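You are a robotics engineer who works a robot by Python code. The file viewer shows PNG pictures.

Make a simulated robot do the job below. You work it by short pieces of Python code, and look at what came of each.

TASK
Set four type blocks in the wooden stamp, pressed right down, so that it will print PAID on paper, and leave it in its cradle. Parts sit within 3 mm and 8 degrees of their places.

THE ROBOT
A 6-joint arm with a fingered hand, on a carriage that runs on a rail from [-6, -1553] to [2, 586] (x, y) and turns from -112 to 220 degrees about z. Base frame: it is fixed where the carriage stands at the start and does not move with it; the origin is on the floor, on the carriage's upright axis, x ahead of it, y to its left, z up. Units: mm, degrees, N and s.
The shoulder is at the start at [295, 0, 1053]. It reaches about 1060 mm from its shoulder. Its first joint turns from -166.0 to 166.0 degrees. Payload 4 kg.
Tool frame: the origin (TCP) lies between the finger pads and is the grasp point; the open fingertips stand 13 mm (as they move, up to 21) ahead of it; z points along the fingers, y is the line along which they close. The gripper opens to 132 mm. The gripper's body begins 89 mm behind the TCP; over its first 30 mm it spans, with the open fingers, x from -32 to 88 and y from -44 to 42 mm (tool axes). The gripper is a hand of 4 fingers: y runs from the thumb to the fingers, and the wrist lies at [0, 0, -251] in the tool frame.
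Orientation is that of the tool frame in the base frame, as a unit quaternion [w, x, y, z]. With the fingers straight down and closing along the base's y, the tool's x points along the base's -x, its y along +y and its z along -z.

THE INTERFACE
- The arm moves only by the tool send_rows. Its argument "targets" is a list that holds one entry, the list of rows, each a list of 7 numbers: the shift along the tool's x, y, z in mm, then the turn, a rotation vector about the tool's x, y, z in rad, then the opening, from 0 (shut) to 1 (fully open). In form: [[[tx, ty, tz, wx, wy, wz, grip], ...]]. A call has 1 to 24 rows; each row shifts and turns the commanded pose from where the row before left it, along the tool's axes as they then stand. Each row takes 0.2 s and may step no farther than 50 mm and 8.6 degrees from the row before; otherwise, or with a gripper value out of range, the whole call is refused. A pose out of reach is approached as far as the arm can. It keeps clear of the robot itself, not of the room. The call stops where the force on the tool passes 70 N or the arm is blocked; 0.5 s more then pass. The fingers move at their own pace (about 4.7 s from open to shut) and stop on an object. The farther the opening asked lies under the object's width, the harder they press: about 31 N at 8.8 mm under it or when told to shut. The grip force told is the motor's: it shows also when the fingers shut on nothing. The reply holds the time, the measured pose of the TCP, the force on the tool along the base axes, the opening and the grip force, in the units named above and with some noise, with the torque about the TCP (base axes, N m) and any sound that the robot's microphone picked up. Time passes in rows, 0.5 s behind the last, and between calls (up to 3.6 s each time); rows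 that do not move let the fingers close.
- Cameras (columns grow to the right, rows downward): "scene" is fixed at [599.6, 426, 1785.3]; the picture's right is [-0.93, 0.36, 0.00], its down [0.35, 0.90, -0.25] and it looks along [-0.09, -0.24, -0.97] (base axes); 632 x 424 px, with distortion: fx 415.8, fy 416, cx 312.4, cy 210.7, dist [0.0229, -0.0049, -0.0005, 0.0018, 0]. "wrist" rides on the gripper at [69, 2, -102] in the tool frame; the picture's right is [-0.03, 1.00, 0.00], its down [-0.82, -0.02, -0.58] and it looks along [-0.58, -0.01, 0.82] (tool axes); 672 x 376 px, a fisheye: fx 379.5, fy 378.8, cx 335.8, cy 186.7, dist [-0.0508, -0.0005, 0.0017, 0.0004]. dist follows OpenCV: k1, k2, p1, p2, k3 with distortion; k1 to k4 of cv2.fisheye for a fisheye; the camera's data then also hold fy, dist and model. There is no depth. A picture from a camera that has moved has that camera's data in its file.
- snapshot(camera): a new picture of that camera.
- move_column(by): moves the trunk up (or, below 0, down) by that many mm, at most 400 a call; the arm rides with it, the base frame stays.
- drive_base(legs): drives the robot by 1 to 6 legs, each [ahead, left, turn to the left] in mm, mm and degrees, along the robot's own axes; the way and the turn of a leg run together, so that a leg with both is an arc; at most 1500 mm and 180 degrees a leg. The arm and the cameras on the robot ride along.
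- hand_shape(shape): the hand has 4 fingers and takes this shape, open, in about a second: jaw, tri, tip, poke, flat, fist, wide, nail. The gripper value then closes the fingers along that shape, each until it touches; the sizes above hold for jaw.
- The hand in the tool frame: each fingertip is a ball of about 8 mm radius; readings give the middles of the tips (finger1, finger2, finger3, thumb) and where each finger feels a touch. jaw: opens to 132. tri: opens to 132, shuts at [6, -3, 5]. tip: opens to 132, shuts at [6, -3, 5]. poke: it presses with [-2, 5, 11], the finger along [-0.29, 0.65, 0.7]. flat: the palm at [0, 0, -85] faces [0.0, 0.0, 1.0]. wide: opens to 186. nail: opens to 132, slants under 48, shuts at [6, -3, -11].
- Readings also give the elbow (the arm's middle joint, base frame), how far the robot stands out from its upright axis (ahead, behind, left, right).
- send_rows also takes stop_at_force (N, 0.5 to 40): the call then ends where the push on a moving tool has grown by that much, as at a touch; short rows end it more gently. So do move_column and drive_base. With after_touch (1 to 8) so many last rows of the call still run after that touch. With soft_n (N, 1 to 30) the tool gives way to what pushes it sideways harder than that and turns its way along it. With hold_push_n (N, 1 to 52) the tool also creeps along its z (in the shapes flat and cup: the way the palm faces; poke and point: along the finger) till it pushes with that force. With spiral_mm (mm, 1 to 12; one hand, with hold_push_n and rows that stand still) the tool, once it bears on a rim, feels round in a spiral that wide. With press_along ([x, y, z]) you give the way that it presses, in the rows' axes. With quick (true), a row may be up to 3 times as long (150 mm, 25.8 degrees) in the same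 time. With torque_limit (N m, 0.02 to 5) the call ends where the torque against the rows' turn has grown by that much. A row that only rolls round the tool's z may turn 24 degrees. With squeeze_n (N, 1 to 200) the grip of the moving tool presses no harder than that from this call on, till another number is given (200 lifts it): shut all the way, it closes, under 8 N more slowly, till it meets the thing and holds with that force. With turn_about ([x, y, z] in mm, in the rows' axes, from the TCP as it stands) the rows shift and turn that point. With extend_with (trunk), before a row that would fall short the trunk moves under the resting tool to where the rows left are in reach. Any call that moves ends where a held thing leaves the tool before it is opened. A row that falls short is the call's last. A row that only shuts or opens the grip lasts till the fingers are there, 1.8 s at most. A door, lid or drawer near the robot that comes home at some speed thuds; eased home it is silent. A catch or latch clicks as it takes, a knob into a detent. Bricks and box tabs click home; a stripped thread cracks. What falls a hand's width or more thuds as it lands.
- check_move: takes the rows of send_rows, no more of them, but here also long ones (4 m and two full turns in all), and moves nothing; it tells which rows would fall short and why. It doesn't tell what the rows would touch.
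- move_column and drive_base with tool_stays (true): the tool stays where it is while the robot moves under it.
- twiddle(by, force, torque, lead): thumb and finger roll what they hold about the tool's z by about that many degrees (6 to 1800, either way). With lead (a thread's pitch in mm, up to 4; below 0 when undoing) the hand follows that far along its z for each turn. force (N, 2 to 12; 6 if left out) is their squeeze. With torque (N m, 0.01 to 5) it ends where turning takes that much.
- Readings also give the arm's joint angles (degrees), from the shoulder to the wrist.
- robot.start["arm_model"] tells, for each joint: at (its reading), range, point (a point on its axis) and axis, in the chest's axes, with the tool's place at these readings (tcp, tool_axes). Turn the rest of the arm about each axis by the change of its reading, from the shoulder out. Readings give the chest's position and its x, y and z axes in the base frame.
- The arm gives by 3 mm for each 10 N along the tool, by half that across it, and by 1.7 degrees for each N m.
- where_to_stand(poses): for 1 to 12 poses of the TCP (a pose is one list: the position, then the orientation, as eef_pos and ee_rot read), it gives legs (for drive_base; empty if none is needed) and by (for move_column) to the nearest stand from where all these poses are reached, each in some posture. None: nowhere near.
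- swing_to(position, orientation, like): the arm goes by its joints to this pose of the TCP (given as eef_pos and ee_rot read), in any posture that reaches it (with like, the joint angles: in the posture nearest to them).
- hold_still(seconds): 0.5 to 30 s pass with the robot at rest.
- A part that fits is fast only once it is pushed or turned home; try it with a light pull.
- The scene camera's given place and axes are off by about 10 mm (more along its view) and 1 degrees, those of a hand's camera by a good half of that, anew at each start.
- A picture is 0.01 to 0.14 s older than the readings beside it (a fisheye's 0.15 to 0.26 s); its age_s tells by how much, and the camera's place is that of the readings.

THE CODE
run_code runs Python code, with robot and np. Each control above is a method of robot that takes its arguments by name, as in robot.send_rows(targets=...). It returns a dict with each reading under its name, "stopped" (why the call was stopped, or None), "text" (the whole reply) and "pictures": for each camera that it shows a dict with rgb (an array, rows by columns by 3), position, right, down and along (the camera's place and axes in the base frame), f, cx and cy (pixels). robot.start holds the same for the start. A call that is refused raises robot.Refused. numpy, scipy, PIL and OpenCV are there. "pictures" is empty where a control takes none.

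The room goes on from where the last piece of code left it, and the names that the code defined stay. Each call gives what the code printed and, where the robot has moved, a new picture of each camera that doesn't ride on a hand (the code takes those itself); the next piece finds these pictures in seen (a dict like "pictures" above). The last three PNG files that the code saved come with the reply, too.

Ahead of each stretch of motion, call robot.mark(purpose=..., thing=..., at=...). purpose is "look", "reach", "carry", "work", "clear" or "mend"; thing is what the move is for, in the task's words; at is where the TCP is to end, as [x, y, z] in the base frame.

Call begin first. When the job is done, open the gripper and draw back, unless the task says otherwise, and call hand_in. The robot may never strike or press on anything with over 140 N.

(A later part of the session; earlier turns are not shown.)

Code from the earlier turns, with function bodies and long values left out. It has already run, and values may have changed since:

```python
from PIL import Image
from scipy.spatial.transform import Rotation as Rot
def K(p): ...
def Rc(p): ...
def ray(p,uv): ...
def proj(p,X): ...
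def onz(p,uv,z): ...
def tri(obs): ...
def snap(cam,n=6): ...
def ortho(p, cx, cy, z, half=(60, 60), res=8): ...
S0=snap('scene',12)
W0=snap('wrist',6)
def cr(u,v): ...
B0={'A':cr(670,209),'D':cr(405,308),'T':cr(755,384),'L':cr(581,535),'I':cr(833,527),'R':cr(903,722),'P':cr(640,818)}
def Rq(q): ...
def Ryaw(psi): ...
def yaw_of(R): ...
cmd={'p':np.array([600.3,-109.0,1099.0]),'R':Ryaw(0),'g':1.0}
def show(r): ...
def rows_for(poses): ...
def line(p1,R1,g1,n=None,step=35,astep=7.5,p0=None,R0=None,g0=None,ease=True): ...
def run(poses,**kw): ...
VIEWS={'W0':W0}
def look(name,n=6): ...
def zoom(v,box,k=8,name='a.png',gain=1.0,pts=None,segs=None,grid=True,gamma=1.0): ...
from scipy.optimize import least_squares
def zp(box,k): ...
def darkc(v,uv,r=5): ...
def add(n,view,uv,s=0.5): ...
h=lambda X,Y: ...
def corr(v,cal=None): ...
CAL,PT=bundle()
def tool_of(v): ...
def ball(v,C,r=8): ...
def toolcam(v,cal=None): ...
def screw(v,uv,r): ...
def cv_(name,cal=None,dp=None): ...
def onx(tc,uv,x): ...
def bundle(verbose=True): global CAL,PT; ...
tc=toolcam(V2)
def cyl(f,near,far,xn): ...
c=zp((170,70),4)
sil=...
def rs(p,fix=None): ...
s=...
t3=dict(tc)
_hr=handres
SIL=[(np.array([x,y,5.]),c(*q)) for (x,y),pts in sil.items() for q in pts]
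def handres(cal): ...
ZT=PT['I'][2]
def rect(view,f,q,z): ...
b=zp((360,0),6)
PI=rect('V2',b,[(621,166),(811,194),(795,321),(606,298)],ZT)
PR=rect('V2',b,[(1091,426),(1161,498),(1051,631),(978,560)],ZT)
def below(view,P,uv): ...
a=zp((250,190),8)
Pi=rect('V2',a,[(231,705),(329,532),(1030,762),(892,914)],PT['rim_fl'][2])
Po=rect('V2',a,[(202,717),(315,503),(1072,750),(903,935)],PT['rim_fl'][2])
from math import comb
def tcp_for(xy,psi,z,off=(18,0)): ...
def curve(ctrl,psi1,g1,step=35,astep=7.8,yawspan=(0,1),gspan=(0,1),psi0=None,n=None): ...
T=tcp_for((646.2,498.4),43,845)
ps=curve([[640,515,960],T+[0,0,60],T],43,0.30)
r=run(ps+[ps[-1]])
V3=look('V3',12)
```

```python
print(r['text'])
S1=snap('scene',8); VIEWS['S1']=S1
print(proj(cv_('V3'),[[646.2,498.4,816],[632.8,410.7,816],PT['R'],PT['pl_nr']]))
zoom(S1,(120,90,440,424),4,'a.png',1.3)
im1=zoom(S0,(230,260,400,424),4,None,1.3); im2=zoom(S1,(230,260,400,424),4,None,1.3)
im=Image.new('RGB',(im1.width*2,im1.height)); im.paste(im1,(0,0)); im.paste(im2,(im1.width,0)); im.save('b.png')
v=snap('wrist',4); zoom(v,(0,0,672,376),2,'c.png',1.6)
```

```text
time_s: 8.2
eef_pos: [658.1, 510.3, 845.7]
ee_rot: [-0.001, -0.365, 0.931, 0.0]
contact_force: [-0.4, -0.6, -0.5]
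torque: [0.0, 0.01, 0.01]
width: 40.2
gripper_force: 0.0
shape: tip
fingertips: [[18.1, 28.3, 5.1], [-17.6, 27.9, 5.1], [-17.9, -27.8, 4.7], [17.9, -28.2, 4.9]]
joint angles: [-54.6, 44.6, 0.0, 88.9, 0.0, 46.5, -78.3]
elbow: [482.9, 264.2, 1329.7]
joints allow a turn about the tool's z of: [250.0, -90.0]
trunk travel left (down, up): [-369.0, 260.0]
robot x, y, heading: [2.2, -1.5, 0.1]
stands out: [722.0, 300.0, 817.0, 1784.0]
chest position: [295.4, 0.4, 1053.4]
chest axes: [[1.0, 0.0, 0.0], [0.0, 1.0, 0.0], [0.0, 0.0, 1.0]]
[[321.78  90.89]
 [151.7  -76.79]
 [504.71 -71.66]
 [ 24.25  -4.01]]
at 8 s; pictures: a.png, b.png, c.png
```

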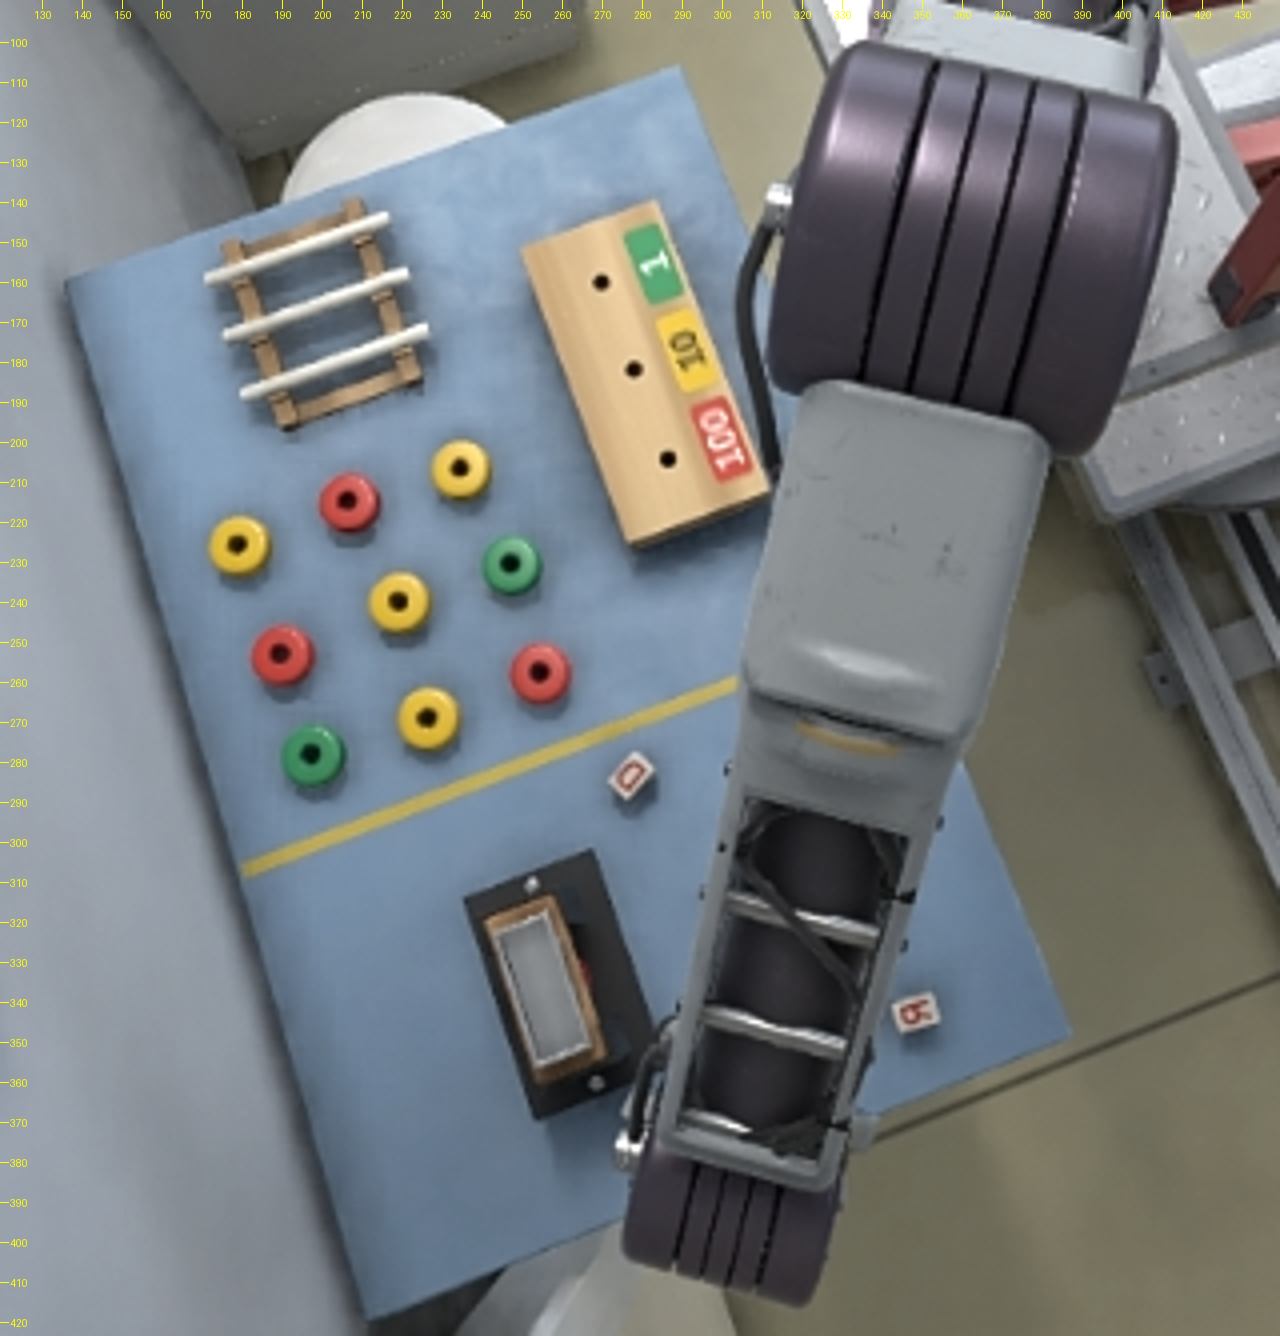

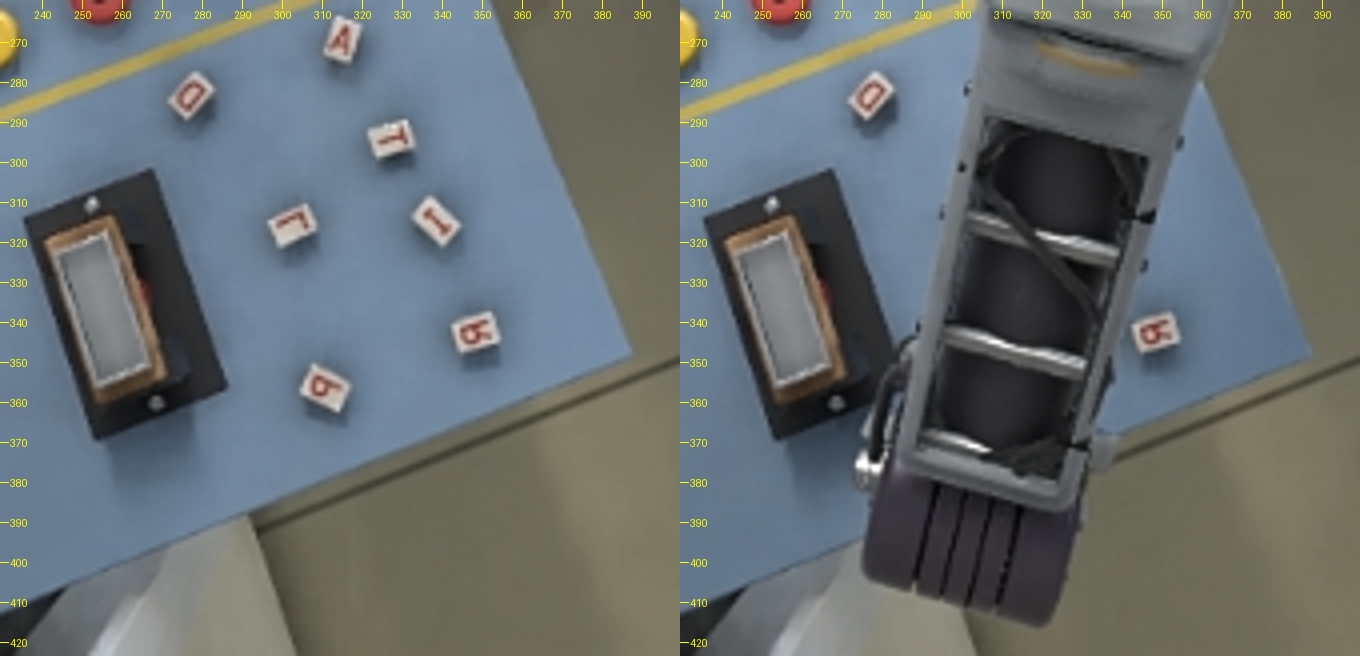

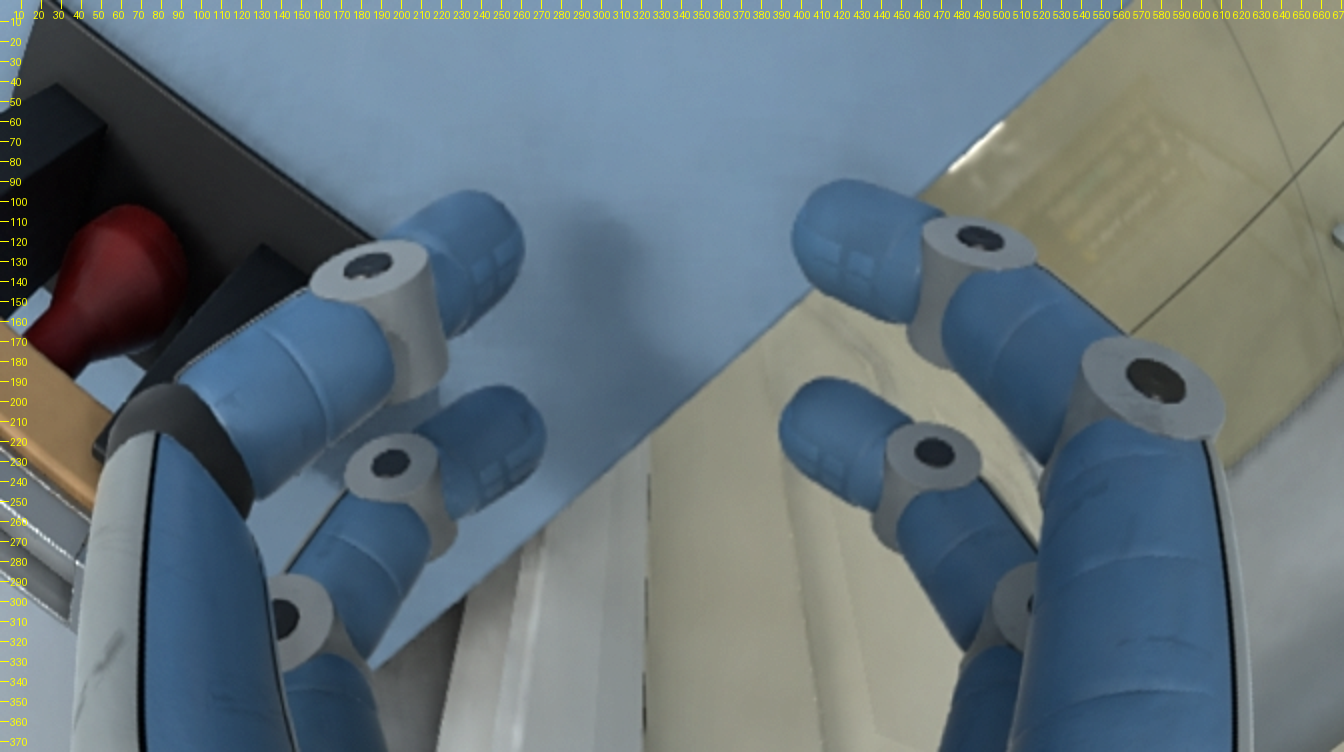

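```python
o1=ortho(cv_('V3'),630,440,800,(170,130),2.5); o2=ortho(corr(S1),630,440,800,(170,130),2.5); o0=ortho(cv_('S0'),630,440,800,(170,130),2.5)
Image.fromarray(np.clip(np.hstack([o0,o2,o1])*1.4,0,255).astype(np.uint8)).save('a.png')
```

```text
at 8 s; pictures: a.png
```

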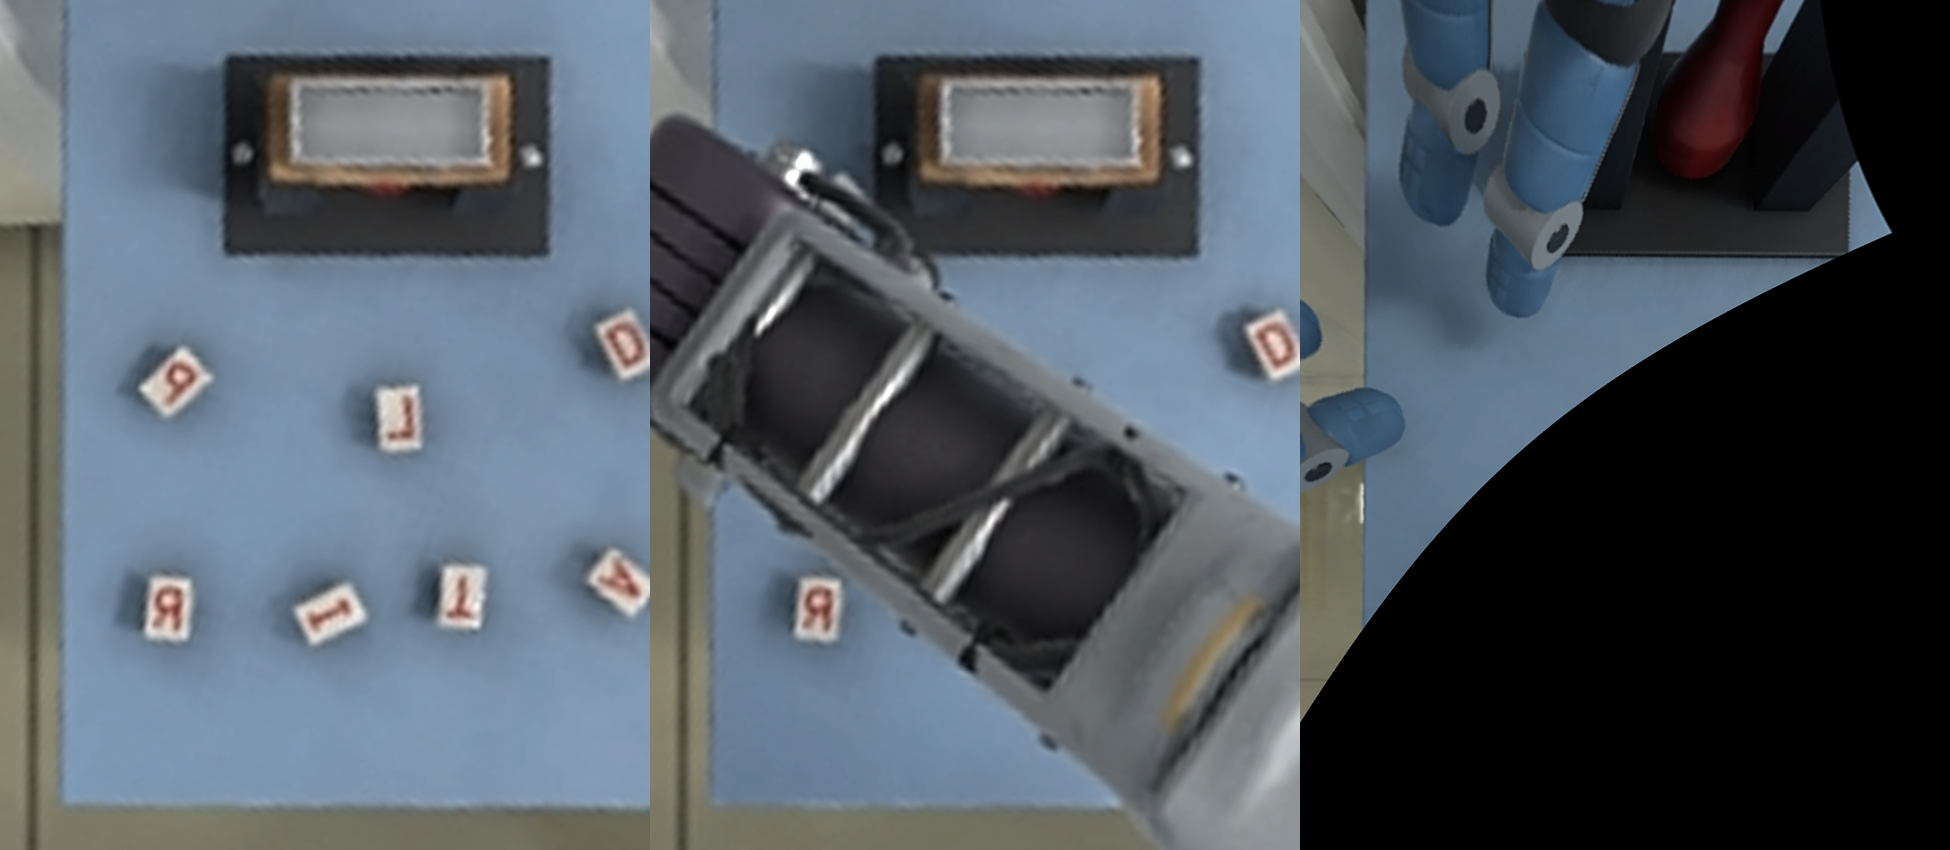

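```python
robot.mark(purpose='look',thing='type block P',at=[580,425,905])
ps=curve([[645,497,895],[580,425,905]],43,0.30)
r=run(ps+[ps[-1]])
V4=look('V4',12)
```

```text
{'stopped': None, 'time_s': 9.8, 'eef_pos': [578.5, 425.1, 905.7], 'ee_rot': [0.0, -0.365, 0.931, 0.0], 'contact_force': [0.0, 0.7, -0.2], 'torque': [-0.01, 0.0, -0.01], 'width': 40.2, 'gripper_force': 0.1, 'shape': 'tip', 'fingertips': [[18.1, 28.3, 5.1], [-17.6, 27.9, 5.1], [-17.9, -27.8, 4.7], [17.9, -28.2, 4.9]], 'joint angles': [-56.2, 27.5, 0.0, 110.8, 0.0, 41.7, -76.7], "joints allow a turn about the tool's z of": [250.0, -90.0]} yaw 42.82
at 10 s; pictures: scene, w.png
```

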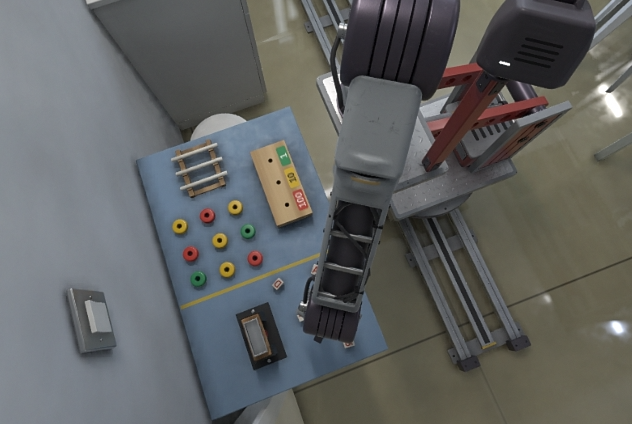

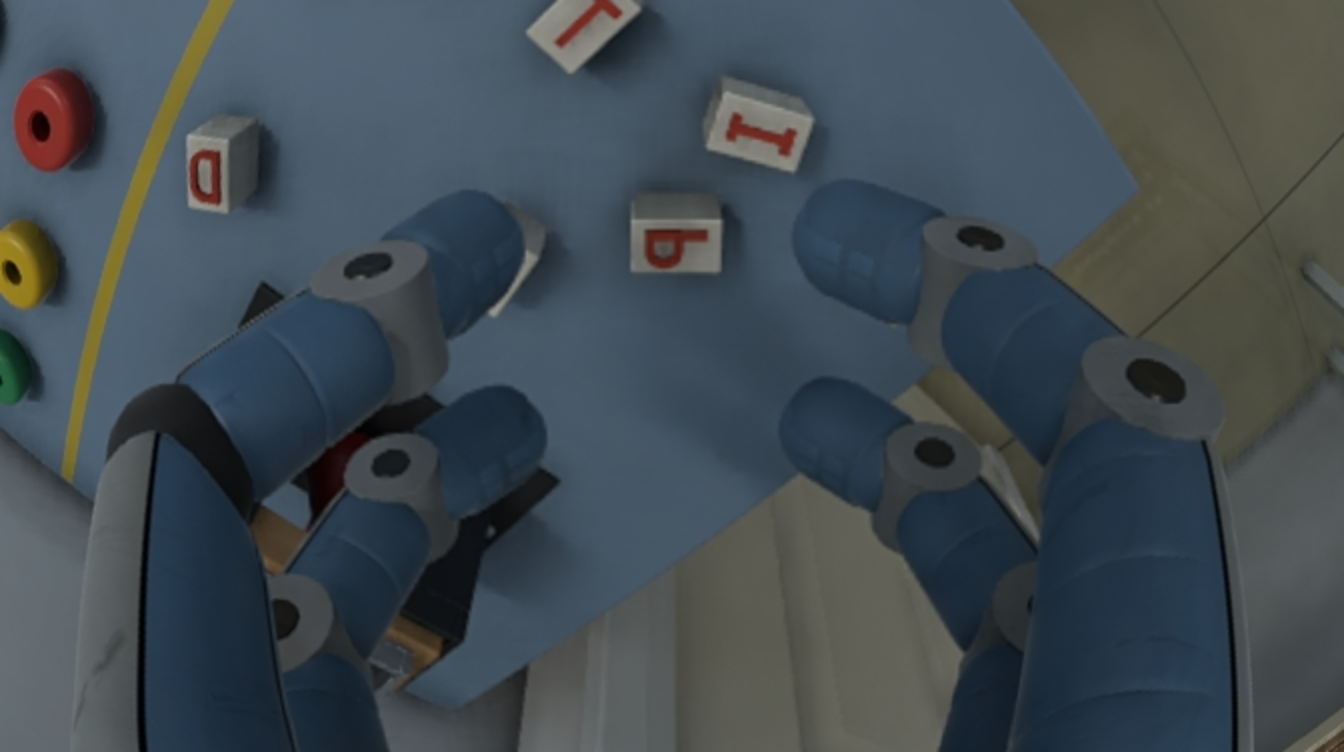

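```python
from scipy.ndimage import map_coordinates, gaussian_filter1d
def edge_pts(v,A,B,n=12,w=4,lo=.15,hi=.85,sign=0,chan=None):
    t=np.linspace(lo,hi,n)[:,None]; P=A+(B-A)*t; uv=proj(v,P); d=proj(v,P+(B-A)*.01)-uv; d/=np.linalg.norm(d,axis=1)[:,None]; nn=np.stack([-d[:,1],d[:,0]],1)
    s=np.arange(-w-2,w+2.01,.1); out=[]
    img=v['rgb'].astype(float); g=img[...,0] if chan is None else img@np.array(chan,float)
    for p,q in zip(uv,nn):
        if not(3<p[0]<668 and 3<p[1]<372): continue
        c_=p+s[:,None]*q; pr=map_coordinates(g,[c_[:,1],c_[:,0]],order=1); gr=gaussian_filter1d(pr,6,order=1)*10
        gr=np.abs(gr) if sign==0 else gr*sign; gr[np.abs(s)>w]=0; i=gr.argmax()
        if gr[i]>2.5: out.append(c_[i])
    return out
def corners(x,y,z,th,L=24,W=16):
    u=np.array([np.cos(np.radians(th)),np.sin(np.radians(th)),0]); l=np.array([-u[1],u[0],0]); c_=np.array([x,y,z])
    return np.array([c_+u*L/2+l*W/2,c_-u*L/2+l*W/2,c_-u*L/2-l*W/2,c_+u*L/2-l*W/2])
def linres(v,A,B,rays):
    n=np.cross(A-v['position'],B-v['position']); n/=np.linalg.norm(n); return rays@n*v['f']
def fit_top(v,x,y,z,th,L=24,W=16,ws=(6,3,2),sign=-1,name=None,edges=(0,1,2,3),free=True,spans={}):
    p=np.array([x,y,th,L,W],float)
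    for w in ws:
        C=corners(p[0],p[1],z,*p[2:]); E={i:edge_pts(v,C[i],C[(i+1)%4],14,w,*spans.get(i,(.15,.85)),sign=sign) for i in edges}
        RY={i:np.array([ray(v,q) for q in e]) for i,e in E.items() if len(e)}
        def res(p):
            C=corners(p[0],p[1],z,*p[2:]); return np.concatenate([linres(v,C[i],C[(i+1)%4],ry) for i,ry in RY.items()]+[(p[3:]-[L,W])*(0.3 if free and w<4 else 30)])
        s=least_squares(res,p,loss='cauchy',f_scale=max(.4,w/5)); p=s.x
    print('fit x,y,th,L,W',p,'med res %.2f'%np.median(np.abs(s.fun)))
    if name:
        uv=proj(v,corners(p[0],p[1],z,*p[2:])); lo=np.floor(uv.min(0)-25).astype(int); hi=np.ceil(uv.max(0)+25).astype(int)
        zoom(v,(lo[0],lo[1],hi[0],hi[1]),int(900/max(hi-lo)),name,1.3,pts=[q for e in E.values() for q in e],segs=[np.r_[uv,uv[:1]]])
    return p
v=cv_('V4'); g=onz(v,h(676,245),ZT); print(g)
pP=fit_top(v,g[0],g[1],ZT,-47,name='a.png')
pI=fit_top(v,*PT['I'],-64,name='b.png'); pD=fit_top(v,*PT['D'],-153,ws=(3,2,2),name='c.png')
add('I','V4',proj(v,[pI[0],pI[1],ZT])[0],.4); add('D','V4',proj(v,[pD[0],pD[1],ZT])[0],.4)
add('r2','V4',darkc(V4,h(40,125),9),.8); add('c_nl','V4',h(1139,188),.8); add('c_fl','V4',h(451,711),1); add('pl_nr','V4',h(263,281),1)
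bundle(False); print({k:PT[k] for k in('A','I','D','rim_fl','rim_nr','c_nl')})
```

```text
[595.22 444.37 816.17]
fit x,y,th,L,W [595.49 444.61 -48.64  24.19  15.83] med res 0.05
fit x,y,th,L,W [557.35 439.04 -64.16  23.92  15.91] med res 0.11
fit x,y,th,L,W [ 663.82  321.51 -152.92   24.09   15.94] med res 0.10
cal [ 2.02 -1.56  9.33 -0.39 -0.04  0.08 -2.76 -0.54 -5.78 -0.29 -0.68  0.04] 
sd [0.28 0.37 0.53 0.16 0.12 0.05 5.37 5.09 3.41 0.31 0.32 0.18] cost 24.672819584256352 cam in tool [ 64.73   3.62 -93.69]
{'S0': array([ 0.02, -0.01,  0.01,  0.  , -0.01,  0.  ]), 'V1': array([ 0.39, -0.42, -0.03, -0.07, -0.12, -0.15]), 'V2': array([0.13, 0.64, 0.14, 0.05, 0.01, 0.07]), 'W0': array([-0.38,  0.84,  0.15,  0.13, -0.01,  0.01]), 'V4': array([-0.59, -0.32, -0.18, -0.04,  0.09, -0.  ])}
{'A': array([568.51, 323.47, 817.05]), 'I': array([556.3 , 438.3 , 817.05]), 'D': array([661.83, 321.76, 817.07]), 'rim_fl': array([752.56, 449.95, 887.22]), 'rim_nr': array([724.11, 380.74, 887.23]), 'c_nl': array([480.34, 543.99, 798.43])}
at 10 s; pictures: a.png, b.png, c.png
```

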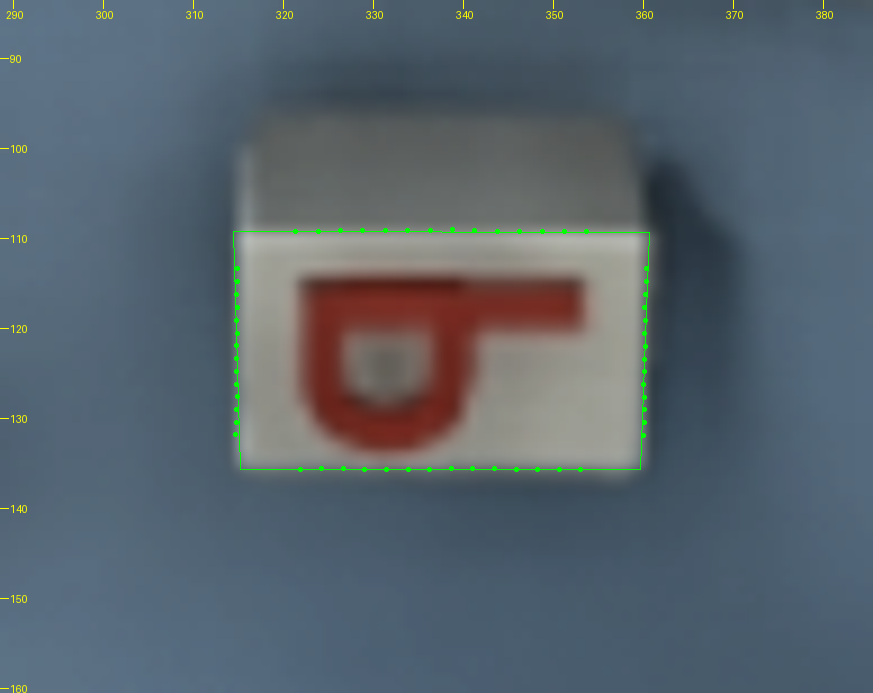

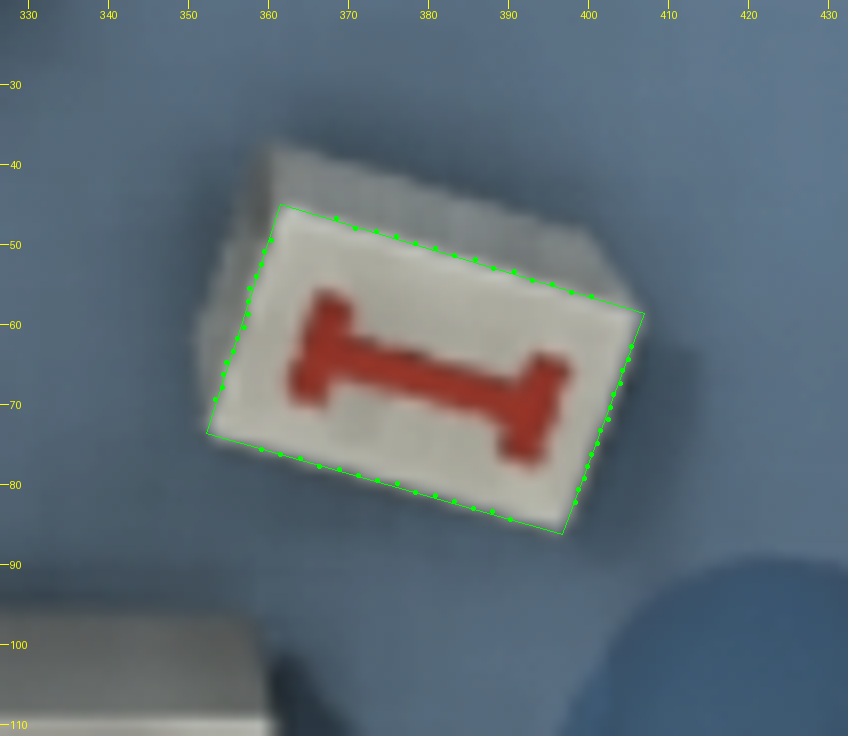

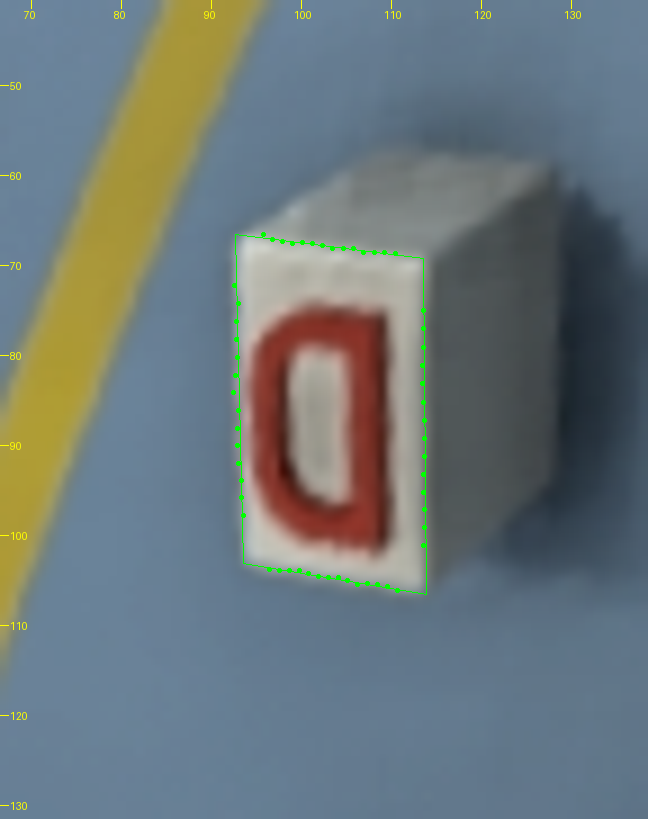

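```python
ZT=816.8
pP=fit_top(cv_('V4'),pP[0],pP[1],ZT,pP[2])
cmd['p']=cmd['p']+[-1.4,-0.1,0.7]
T=tcp_for(pP[:2],pP[2]+90,838)
robot.mark(purpose='reach',thing='type block P',at=[float(T[0]),float(T[1]),818])
ps=curve([T+[0,0,45],T],pP[2]+90,31/132,gspan=(0,.5))
r=run(ps+[ps[-1]]); print(T)
V5=look('V5',12)
pP5=fit_top(cv_('V5'),pP[0],pP[1],ZT,pP[2],name='a.png')
print(tool_of(V5)[0])
```

```text
fit x,y,th,L,W [594.32 443.99 -48.72  24.07  15.74] med res 0.08
{'stopped': None, 'time_s': 11.1, 'eef_pos': [608.8, 455.2, 836.1], 'ee_rot': [0.0, -0.351, 0.936, 0.002], 'contact_force': [0.6, -1.0, -0.4], 'torque': [0.02, 0.04, -0.01], 'width': 31.5, 'gripper_force': 0.1, 'shape': 'tip', 'fingertips': [[17.6, 23.1, 4.6], [-17.5, 22.9, 5.4], [-17.6, -23.1, 5.3], [17.7, -22.9, 4.8]], 'joint angles': [-55.3, 38.1, 0.0, 104.6, 0.3, 37.2, -76.0], "joints allow a turn about the tool's z of": [240.0, -90.0]} yaw 41.11
[607.85 455.86 838.  ]
fit x,y,th,L,W [593.39 443.23 -49.95  23.75  15.82] med res 0.09
[609.03 456.45 835.34]
at 11 s; pictures: scene, w.png, a.png
```

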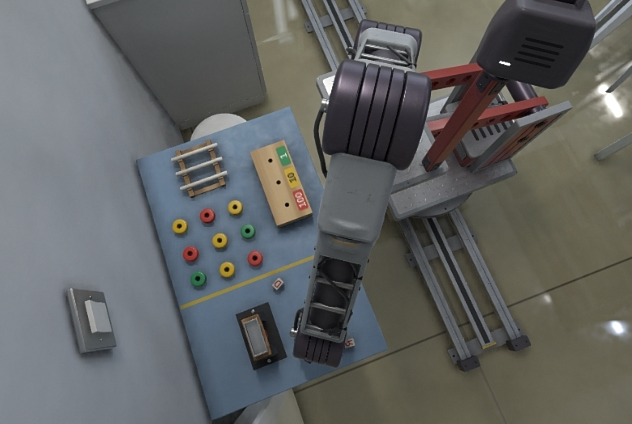

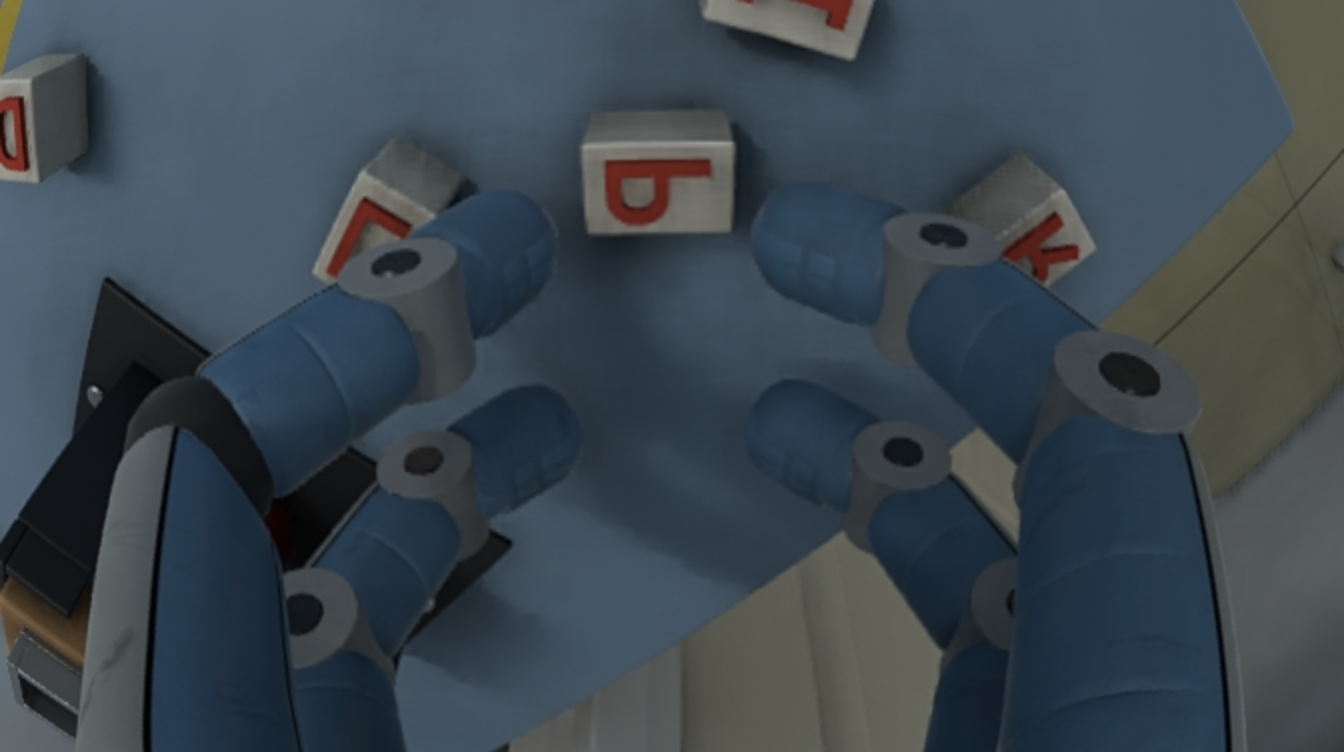

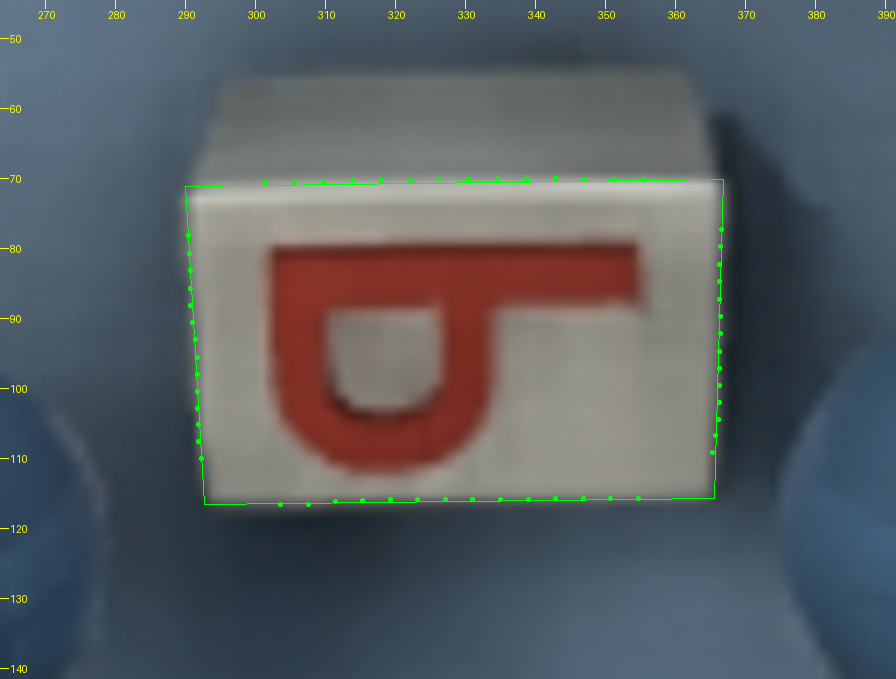

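```python
def upcam(v):
    # camera in a hand-fixed frame with z up: X=-tool x, Y=tool y, Z=-tool z (equals the base axes at yaw 0)
    t=toolcam(v); M=np.array([-1,1,-1.])
    for k in('position','right','down','along'): t[k]=t[k]*M
    return t
V5b=look('V5b',8)
q=fit_top(upcam(V5b),-20,0.3,-19.4,-91)
def rel(d,dpsi=0):
    psi=yaw_of(cmd['R']); Z=Rot.from_euler('z',psi,degrees=True)
    pin=cmd['p']+Z.apply([-18,0,0])+Z.apply(d)
    return tcp_for(pin[:2],psi+dpsi,pin[2]),Ryaw(psi+dpsi)
T,R_=rel([q[0]+18,q[1],-18.2],0.7*(q[2]+90)); print(T)
ps=line(T,R_,cmd['g'],n=4)
r=run(ps+[ps[-1]])
V6=look('V6',8)
q=fit_top(upcam(V6),-18,0,-1,-90,name='a.png')
```

```text
fit x,y,th,L,W [-20.14   0.26 -91.05  23.93  15.94] med res 0.10
[606.22 454.47 819.8 ]
{'stopped': None, 'time_s': 12.2, 'eef_pos': [607.1, 454.2, 819.3], 'ee_rot': [0.0, -0.346, 0.938, 0.002], 'contact_force': [0.6, 0.8, -0.3], 'torque': [0.02, 0.0, 0.0], 'width': 31.6, 'gripper_force': 0.0, 'shape': 'tip', 'fingertips': [[17.6, 23.1, 4.6], [-17.5, 22.9, 5.4], [-17.6, -23.1, 5.3], [17.7, -22.9, 4.8]], 'joint angles': [-55.5, 39.6, 0.0, 105.2, 0.2, 35.0, -75.3], "joints allow a turn about the tool's z of": [240.0, -90.0]} yaw 40.49
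fit x,y,th,L,W [-17.85  -0.56 -89.57  23.57  15.62] med res 0.19
at 12 s; pictures: scene, w.png, a.png
```

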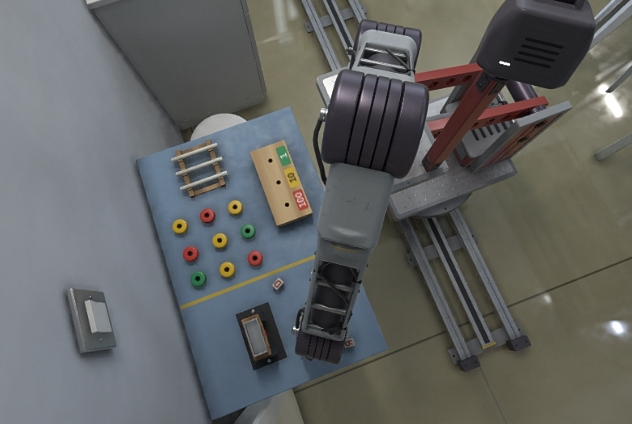

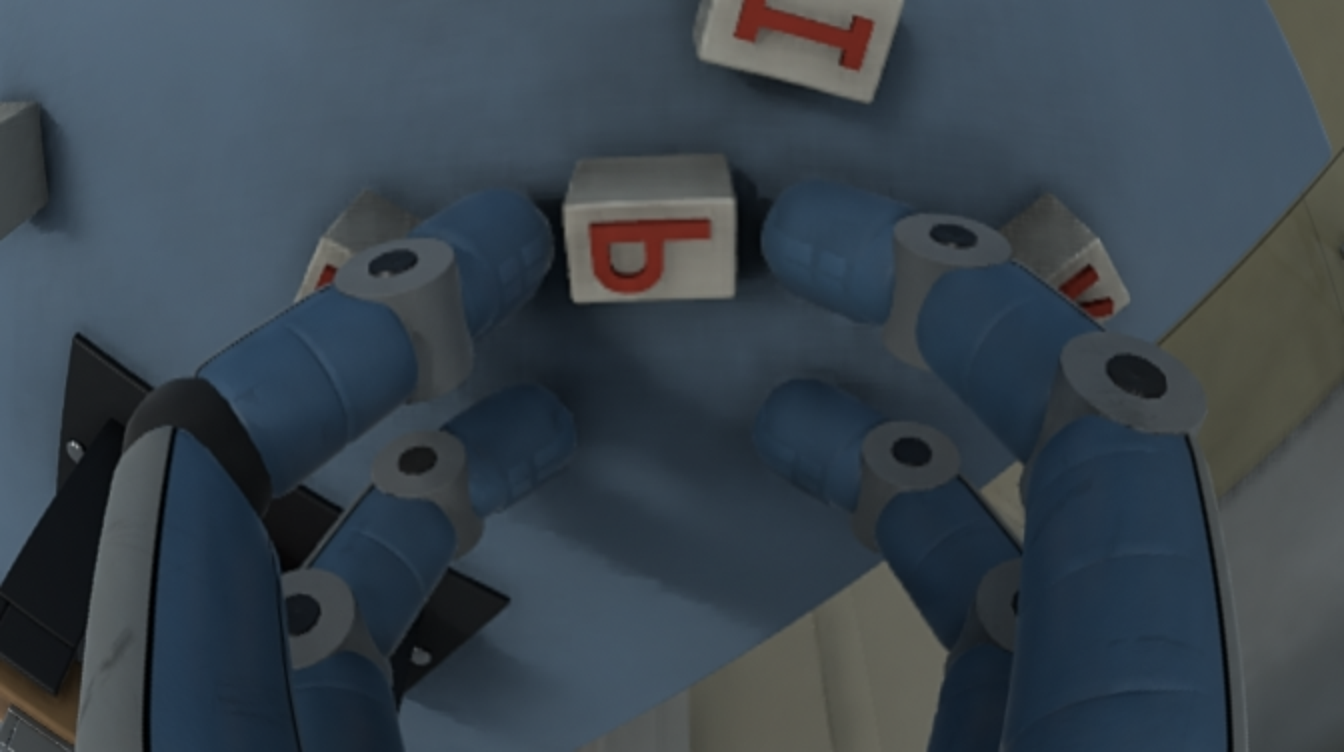

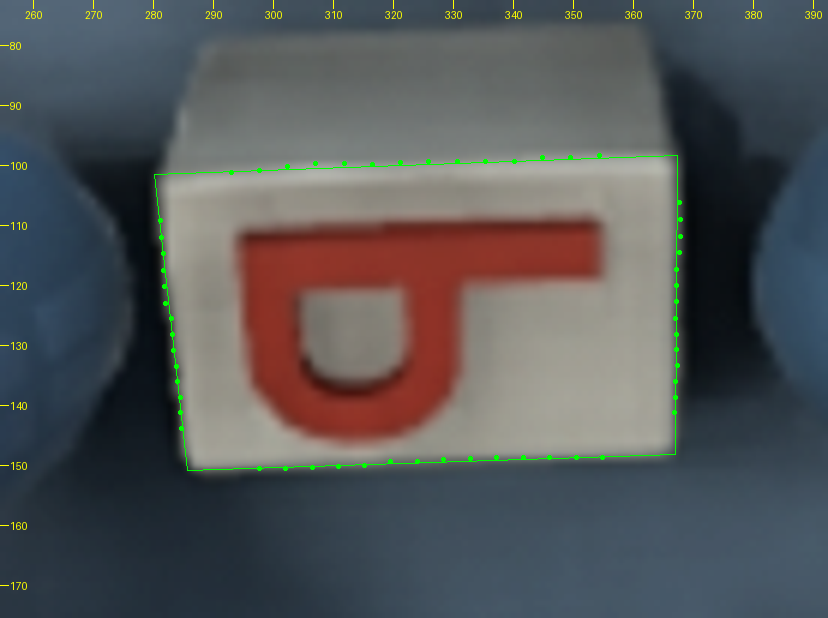

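```python
T,R_=rel([0.6,-0.3,-1.6],0.2)
ps=[(T,R_,28/132),(T,R_,24/132),(T,R_,20/132),(T,R_,16/132),(T,R_,16/132)]
r=run(ps,squeeze_n=14)
V7=look('V7',8)
q=fit_top(upcam(V7),-18,0,-1,-90,name='a.png')
```

```text
{'stopped': None, 'time_s': 13.7, 'eef_pos': [606.4, 453.6, 816.4], 'ee_rot': [0.0, -0.347, 0.938, 0.001], 'contact_force': [0.5, -0.2, 0.2], 'mean force': [0.05, -0.07, 0.07], 'torque': [0.0, 0.0, 0.01], 'width': 19.5, 'gripper_force': 13.9, 'shape': 'tip', 'fingertips': [[18.4, 16.7, 3.4], [-18.2, 6.0, 0.8], [-17.9, -6.0, 0.2], [17.6, -17.0, 4.0]], 'touch': [[18.5, 11.7, 3.5], None, None, [17.9, -12.1, 3.7]], 'joint angles': [-55.4, 39.8, 0.0, 105.3, 0.3, 34.7, -75.4], "joints allow a turn about the tool's z of": [240.0, -90.0]} yaw 40.60
fit x,y,th,L,W [-15.97  -0.27 -89.77  24.57  16.45] med res 0.18
at 14 s; pictures: scene, w.png, a.png
```

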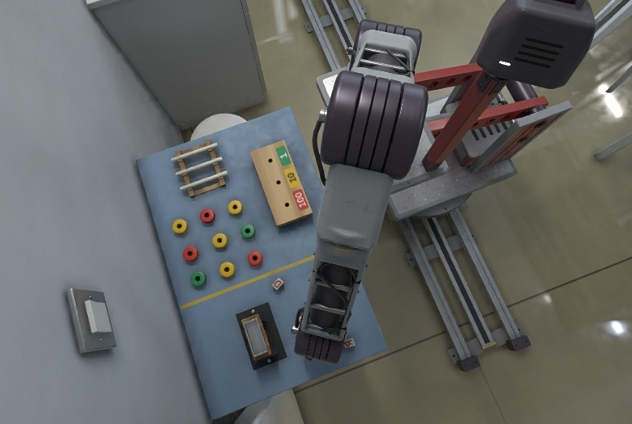

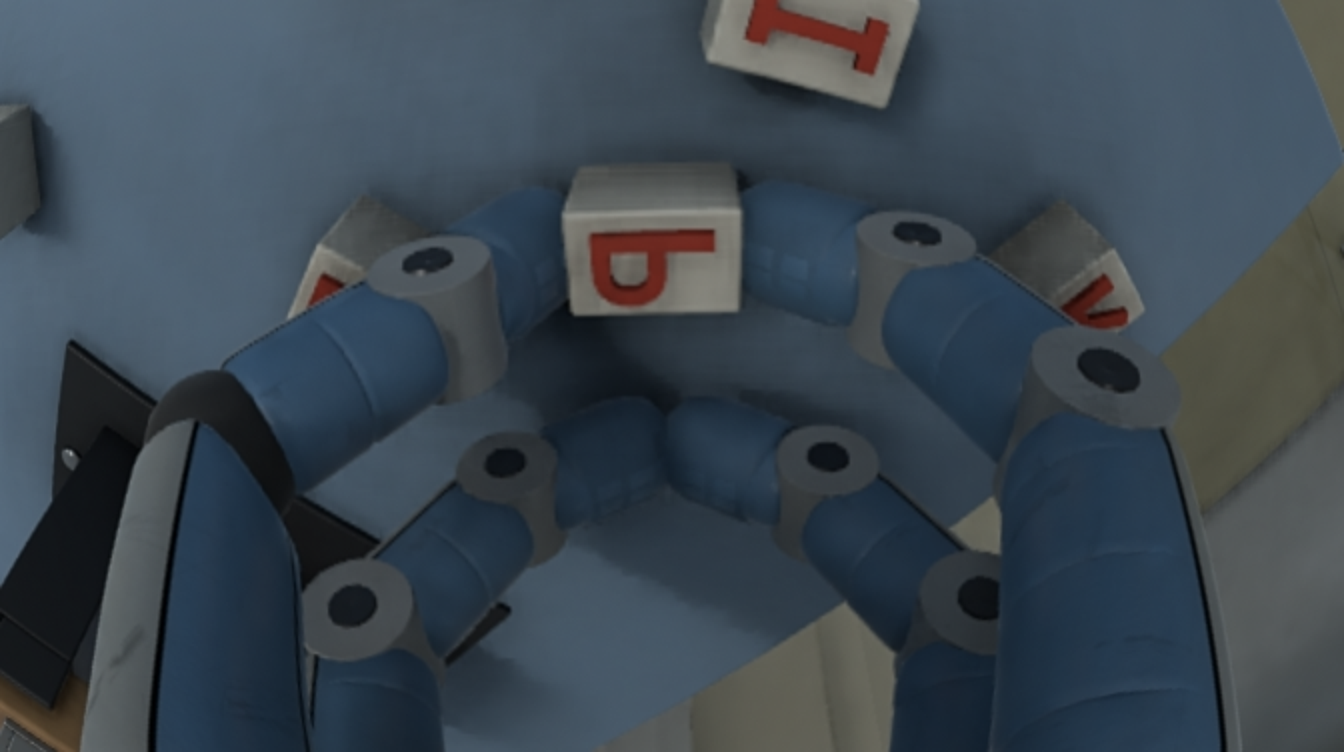

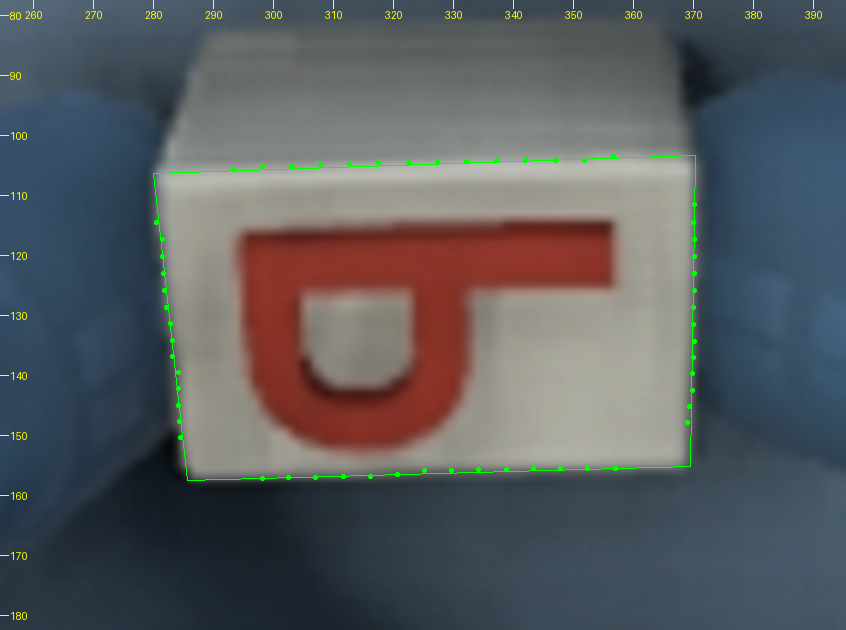

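```python
T=tcp_for((738.3,391.5),90,912)
ps=curve([cmd['p']+[0,0,105],[680,420,950],T+[0,0,35],T],90,cmd['g'],yawspan=(.12,.9),step=32)
for p_ in ps: print(p_[0],round(yaw_of(p_[1]),1))
robot.mark(purpose='carry',thing='type block P',at=[float(T[0]),float(T[1]),899])
r=run(ps+[ps[-1]]*2)
V8=look('V8',12); print(tool_of(V8)[0])
zoom(V8,(235,20,425,300),4,'a.png',1.5)
```

```text
[607.28 454.47 831.43] 40.7
[610.83 452.85 855.5 ] 42.7
[620.61 448.56 882.91] 50.0
[633.56 443.18 902.68] 57.5
[648.87 437.16 917.42] 65.0
[666.78 430.56 928.38] 72.5
[688.36 423.21 935.55] 80.1
[716.   414.91 935.81] 87.4
[735.01 410.17 924.03] 90.0
[738.3 409.5 912. ] 90.0
{'stopped': None, 'time_s': 16.6, 'eef_pos': [739.1, 409.1, 911.1], 'ee_rot': [0.0, 0.708, -0.706, 0.001], 'contact_force': [-0.7, 0.0, -0.4], 'mean force': [0.24, 0.31, 0.11], 'torque': [0.02, 0.01, -0.02], 'width': 17.7, 'gripper_force': 6.4, 'shape': 'tip', 'fingertips': [[17.9, 17.2, 5.4], [-17.7, 7.7, 2.0], [-18.4, -6.8, 1.2], [18.7, -17.1, 4.9]], 'touch': [[17.7, 11.8, 4.4], None, None, [17.3, -12.2, 4.7]], 'joint angles': [-42.8, 36.9, 0.0, 92.2, -0.2, 50.9, -137.1], "joints allow a turn about the tool's z of": [310.0, -30.0]} yaw 90.16
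[738.87 409.77 910.52]
at 17 s; pictures: scene, w.png, a.png
```

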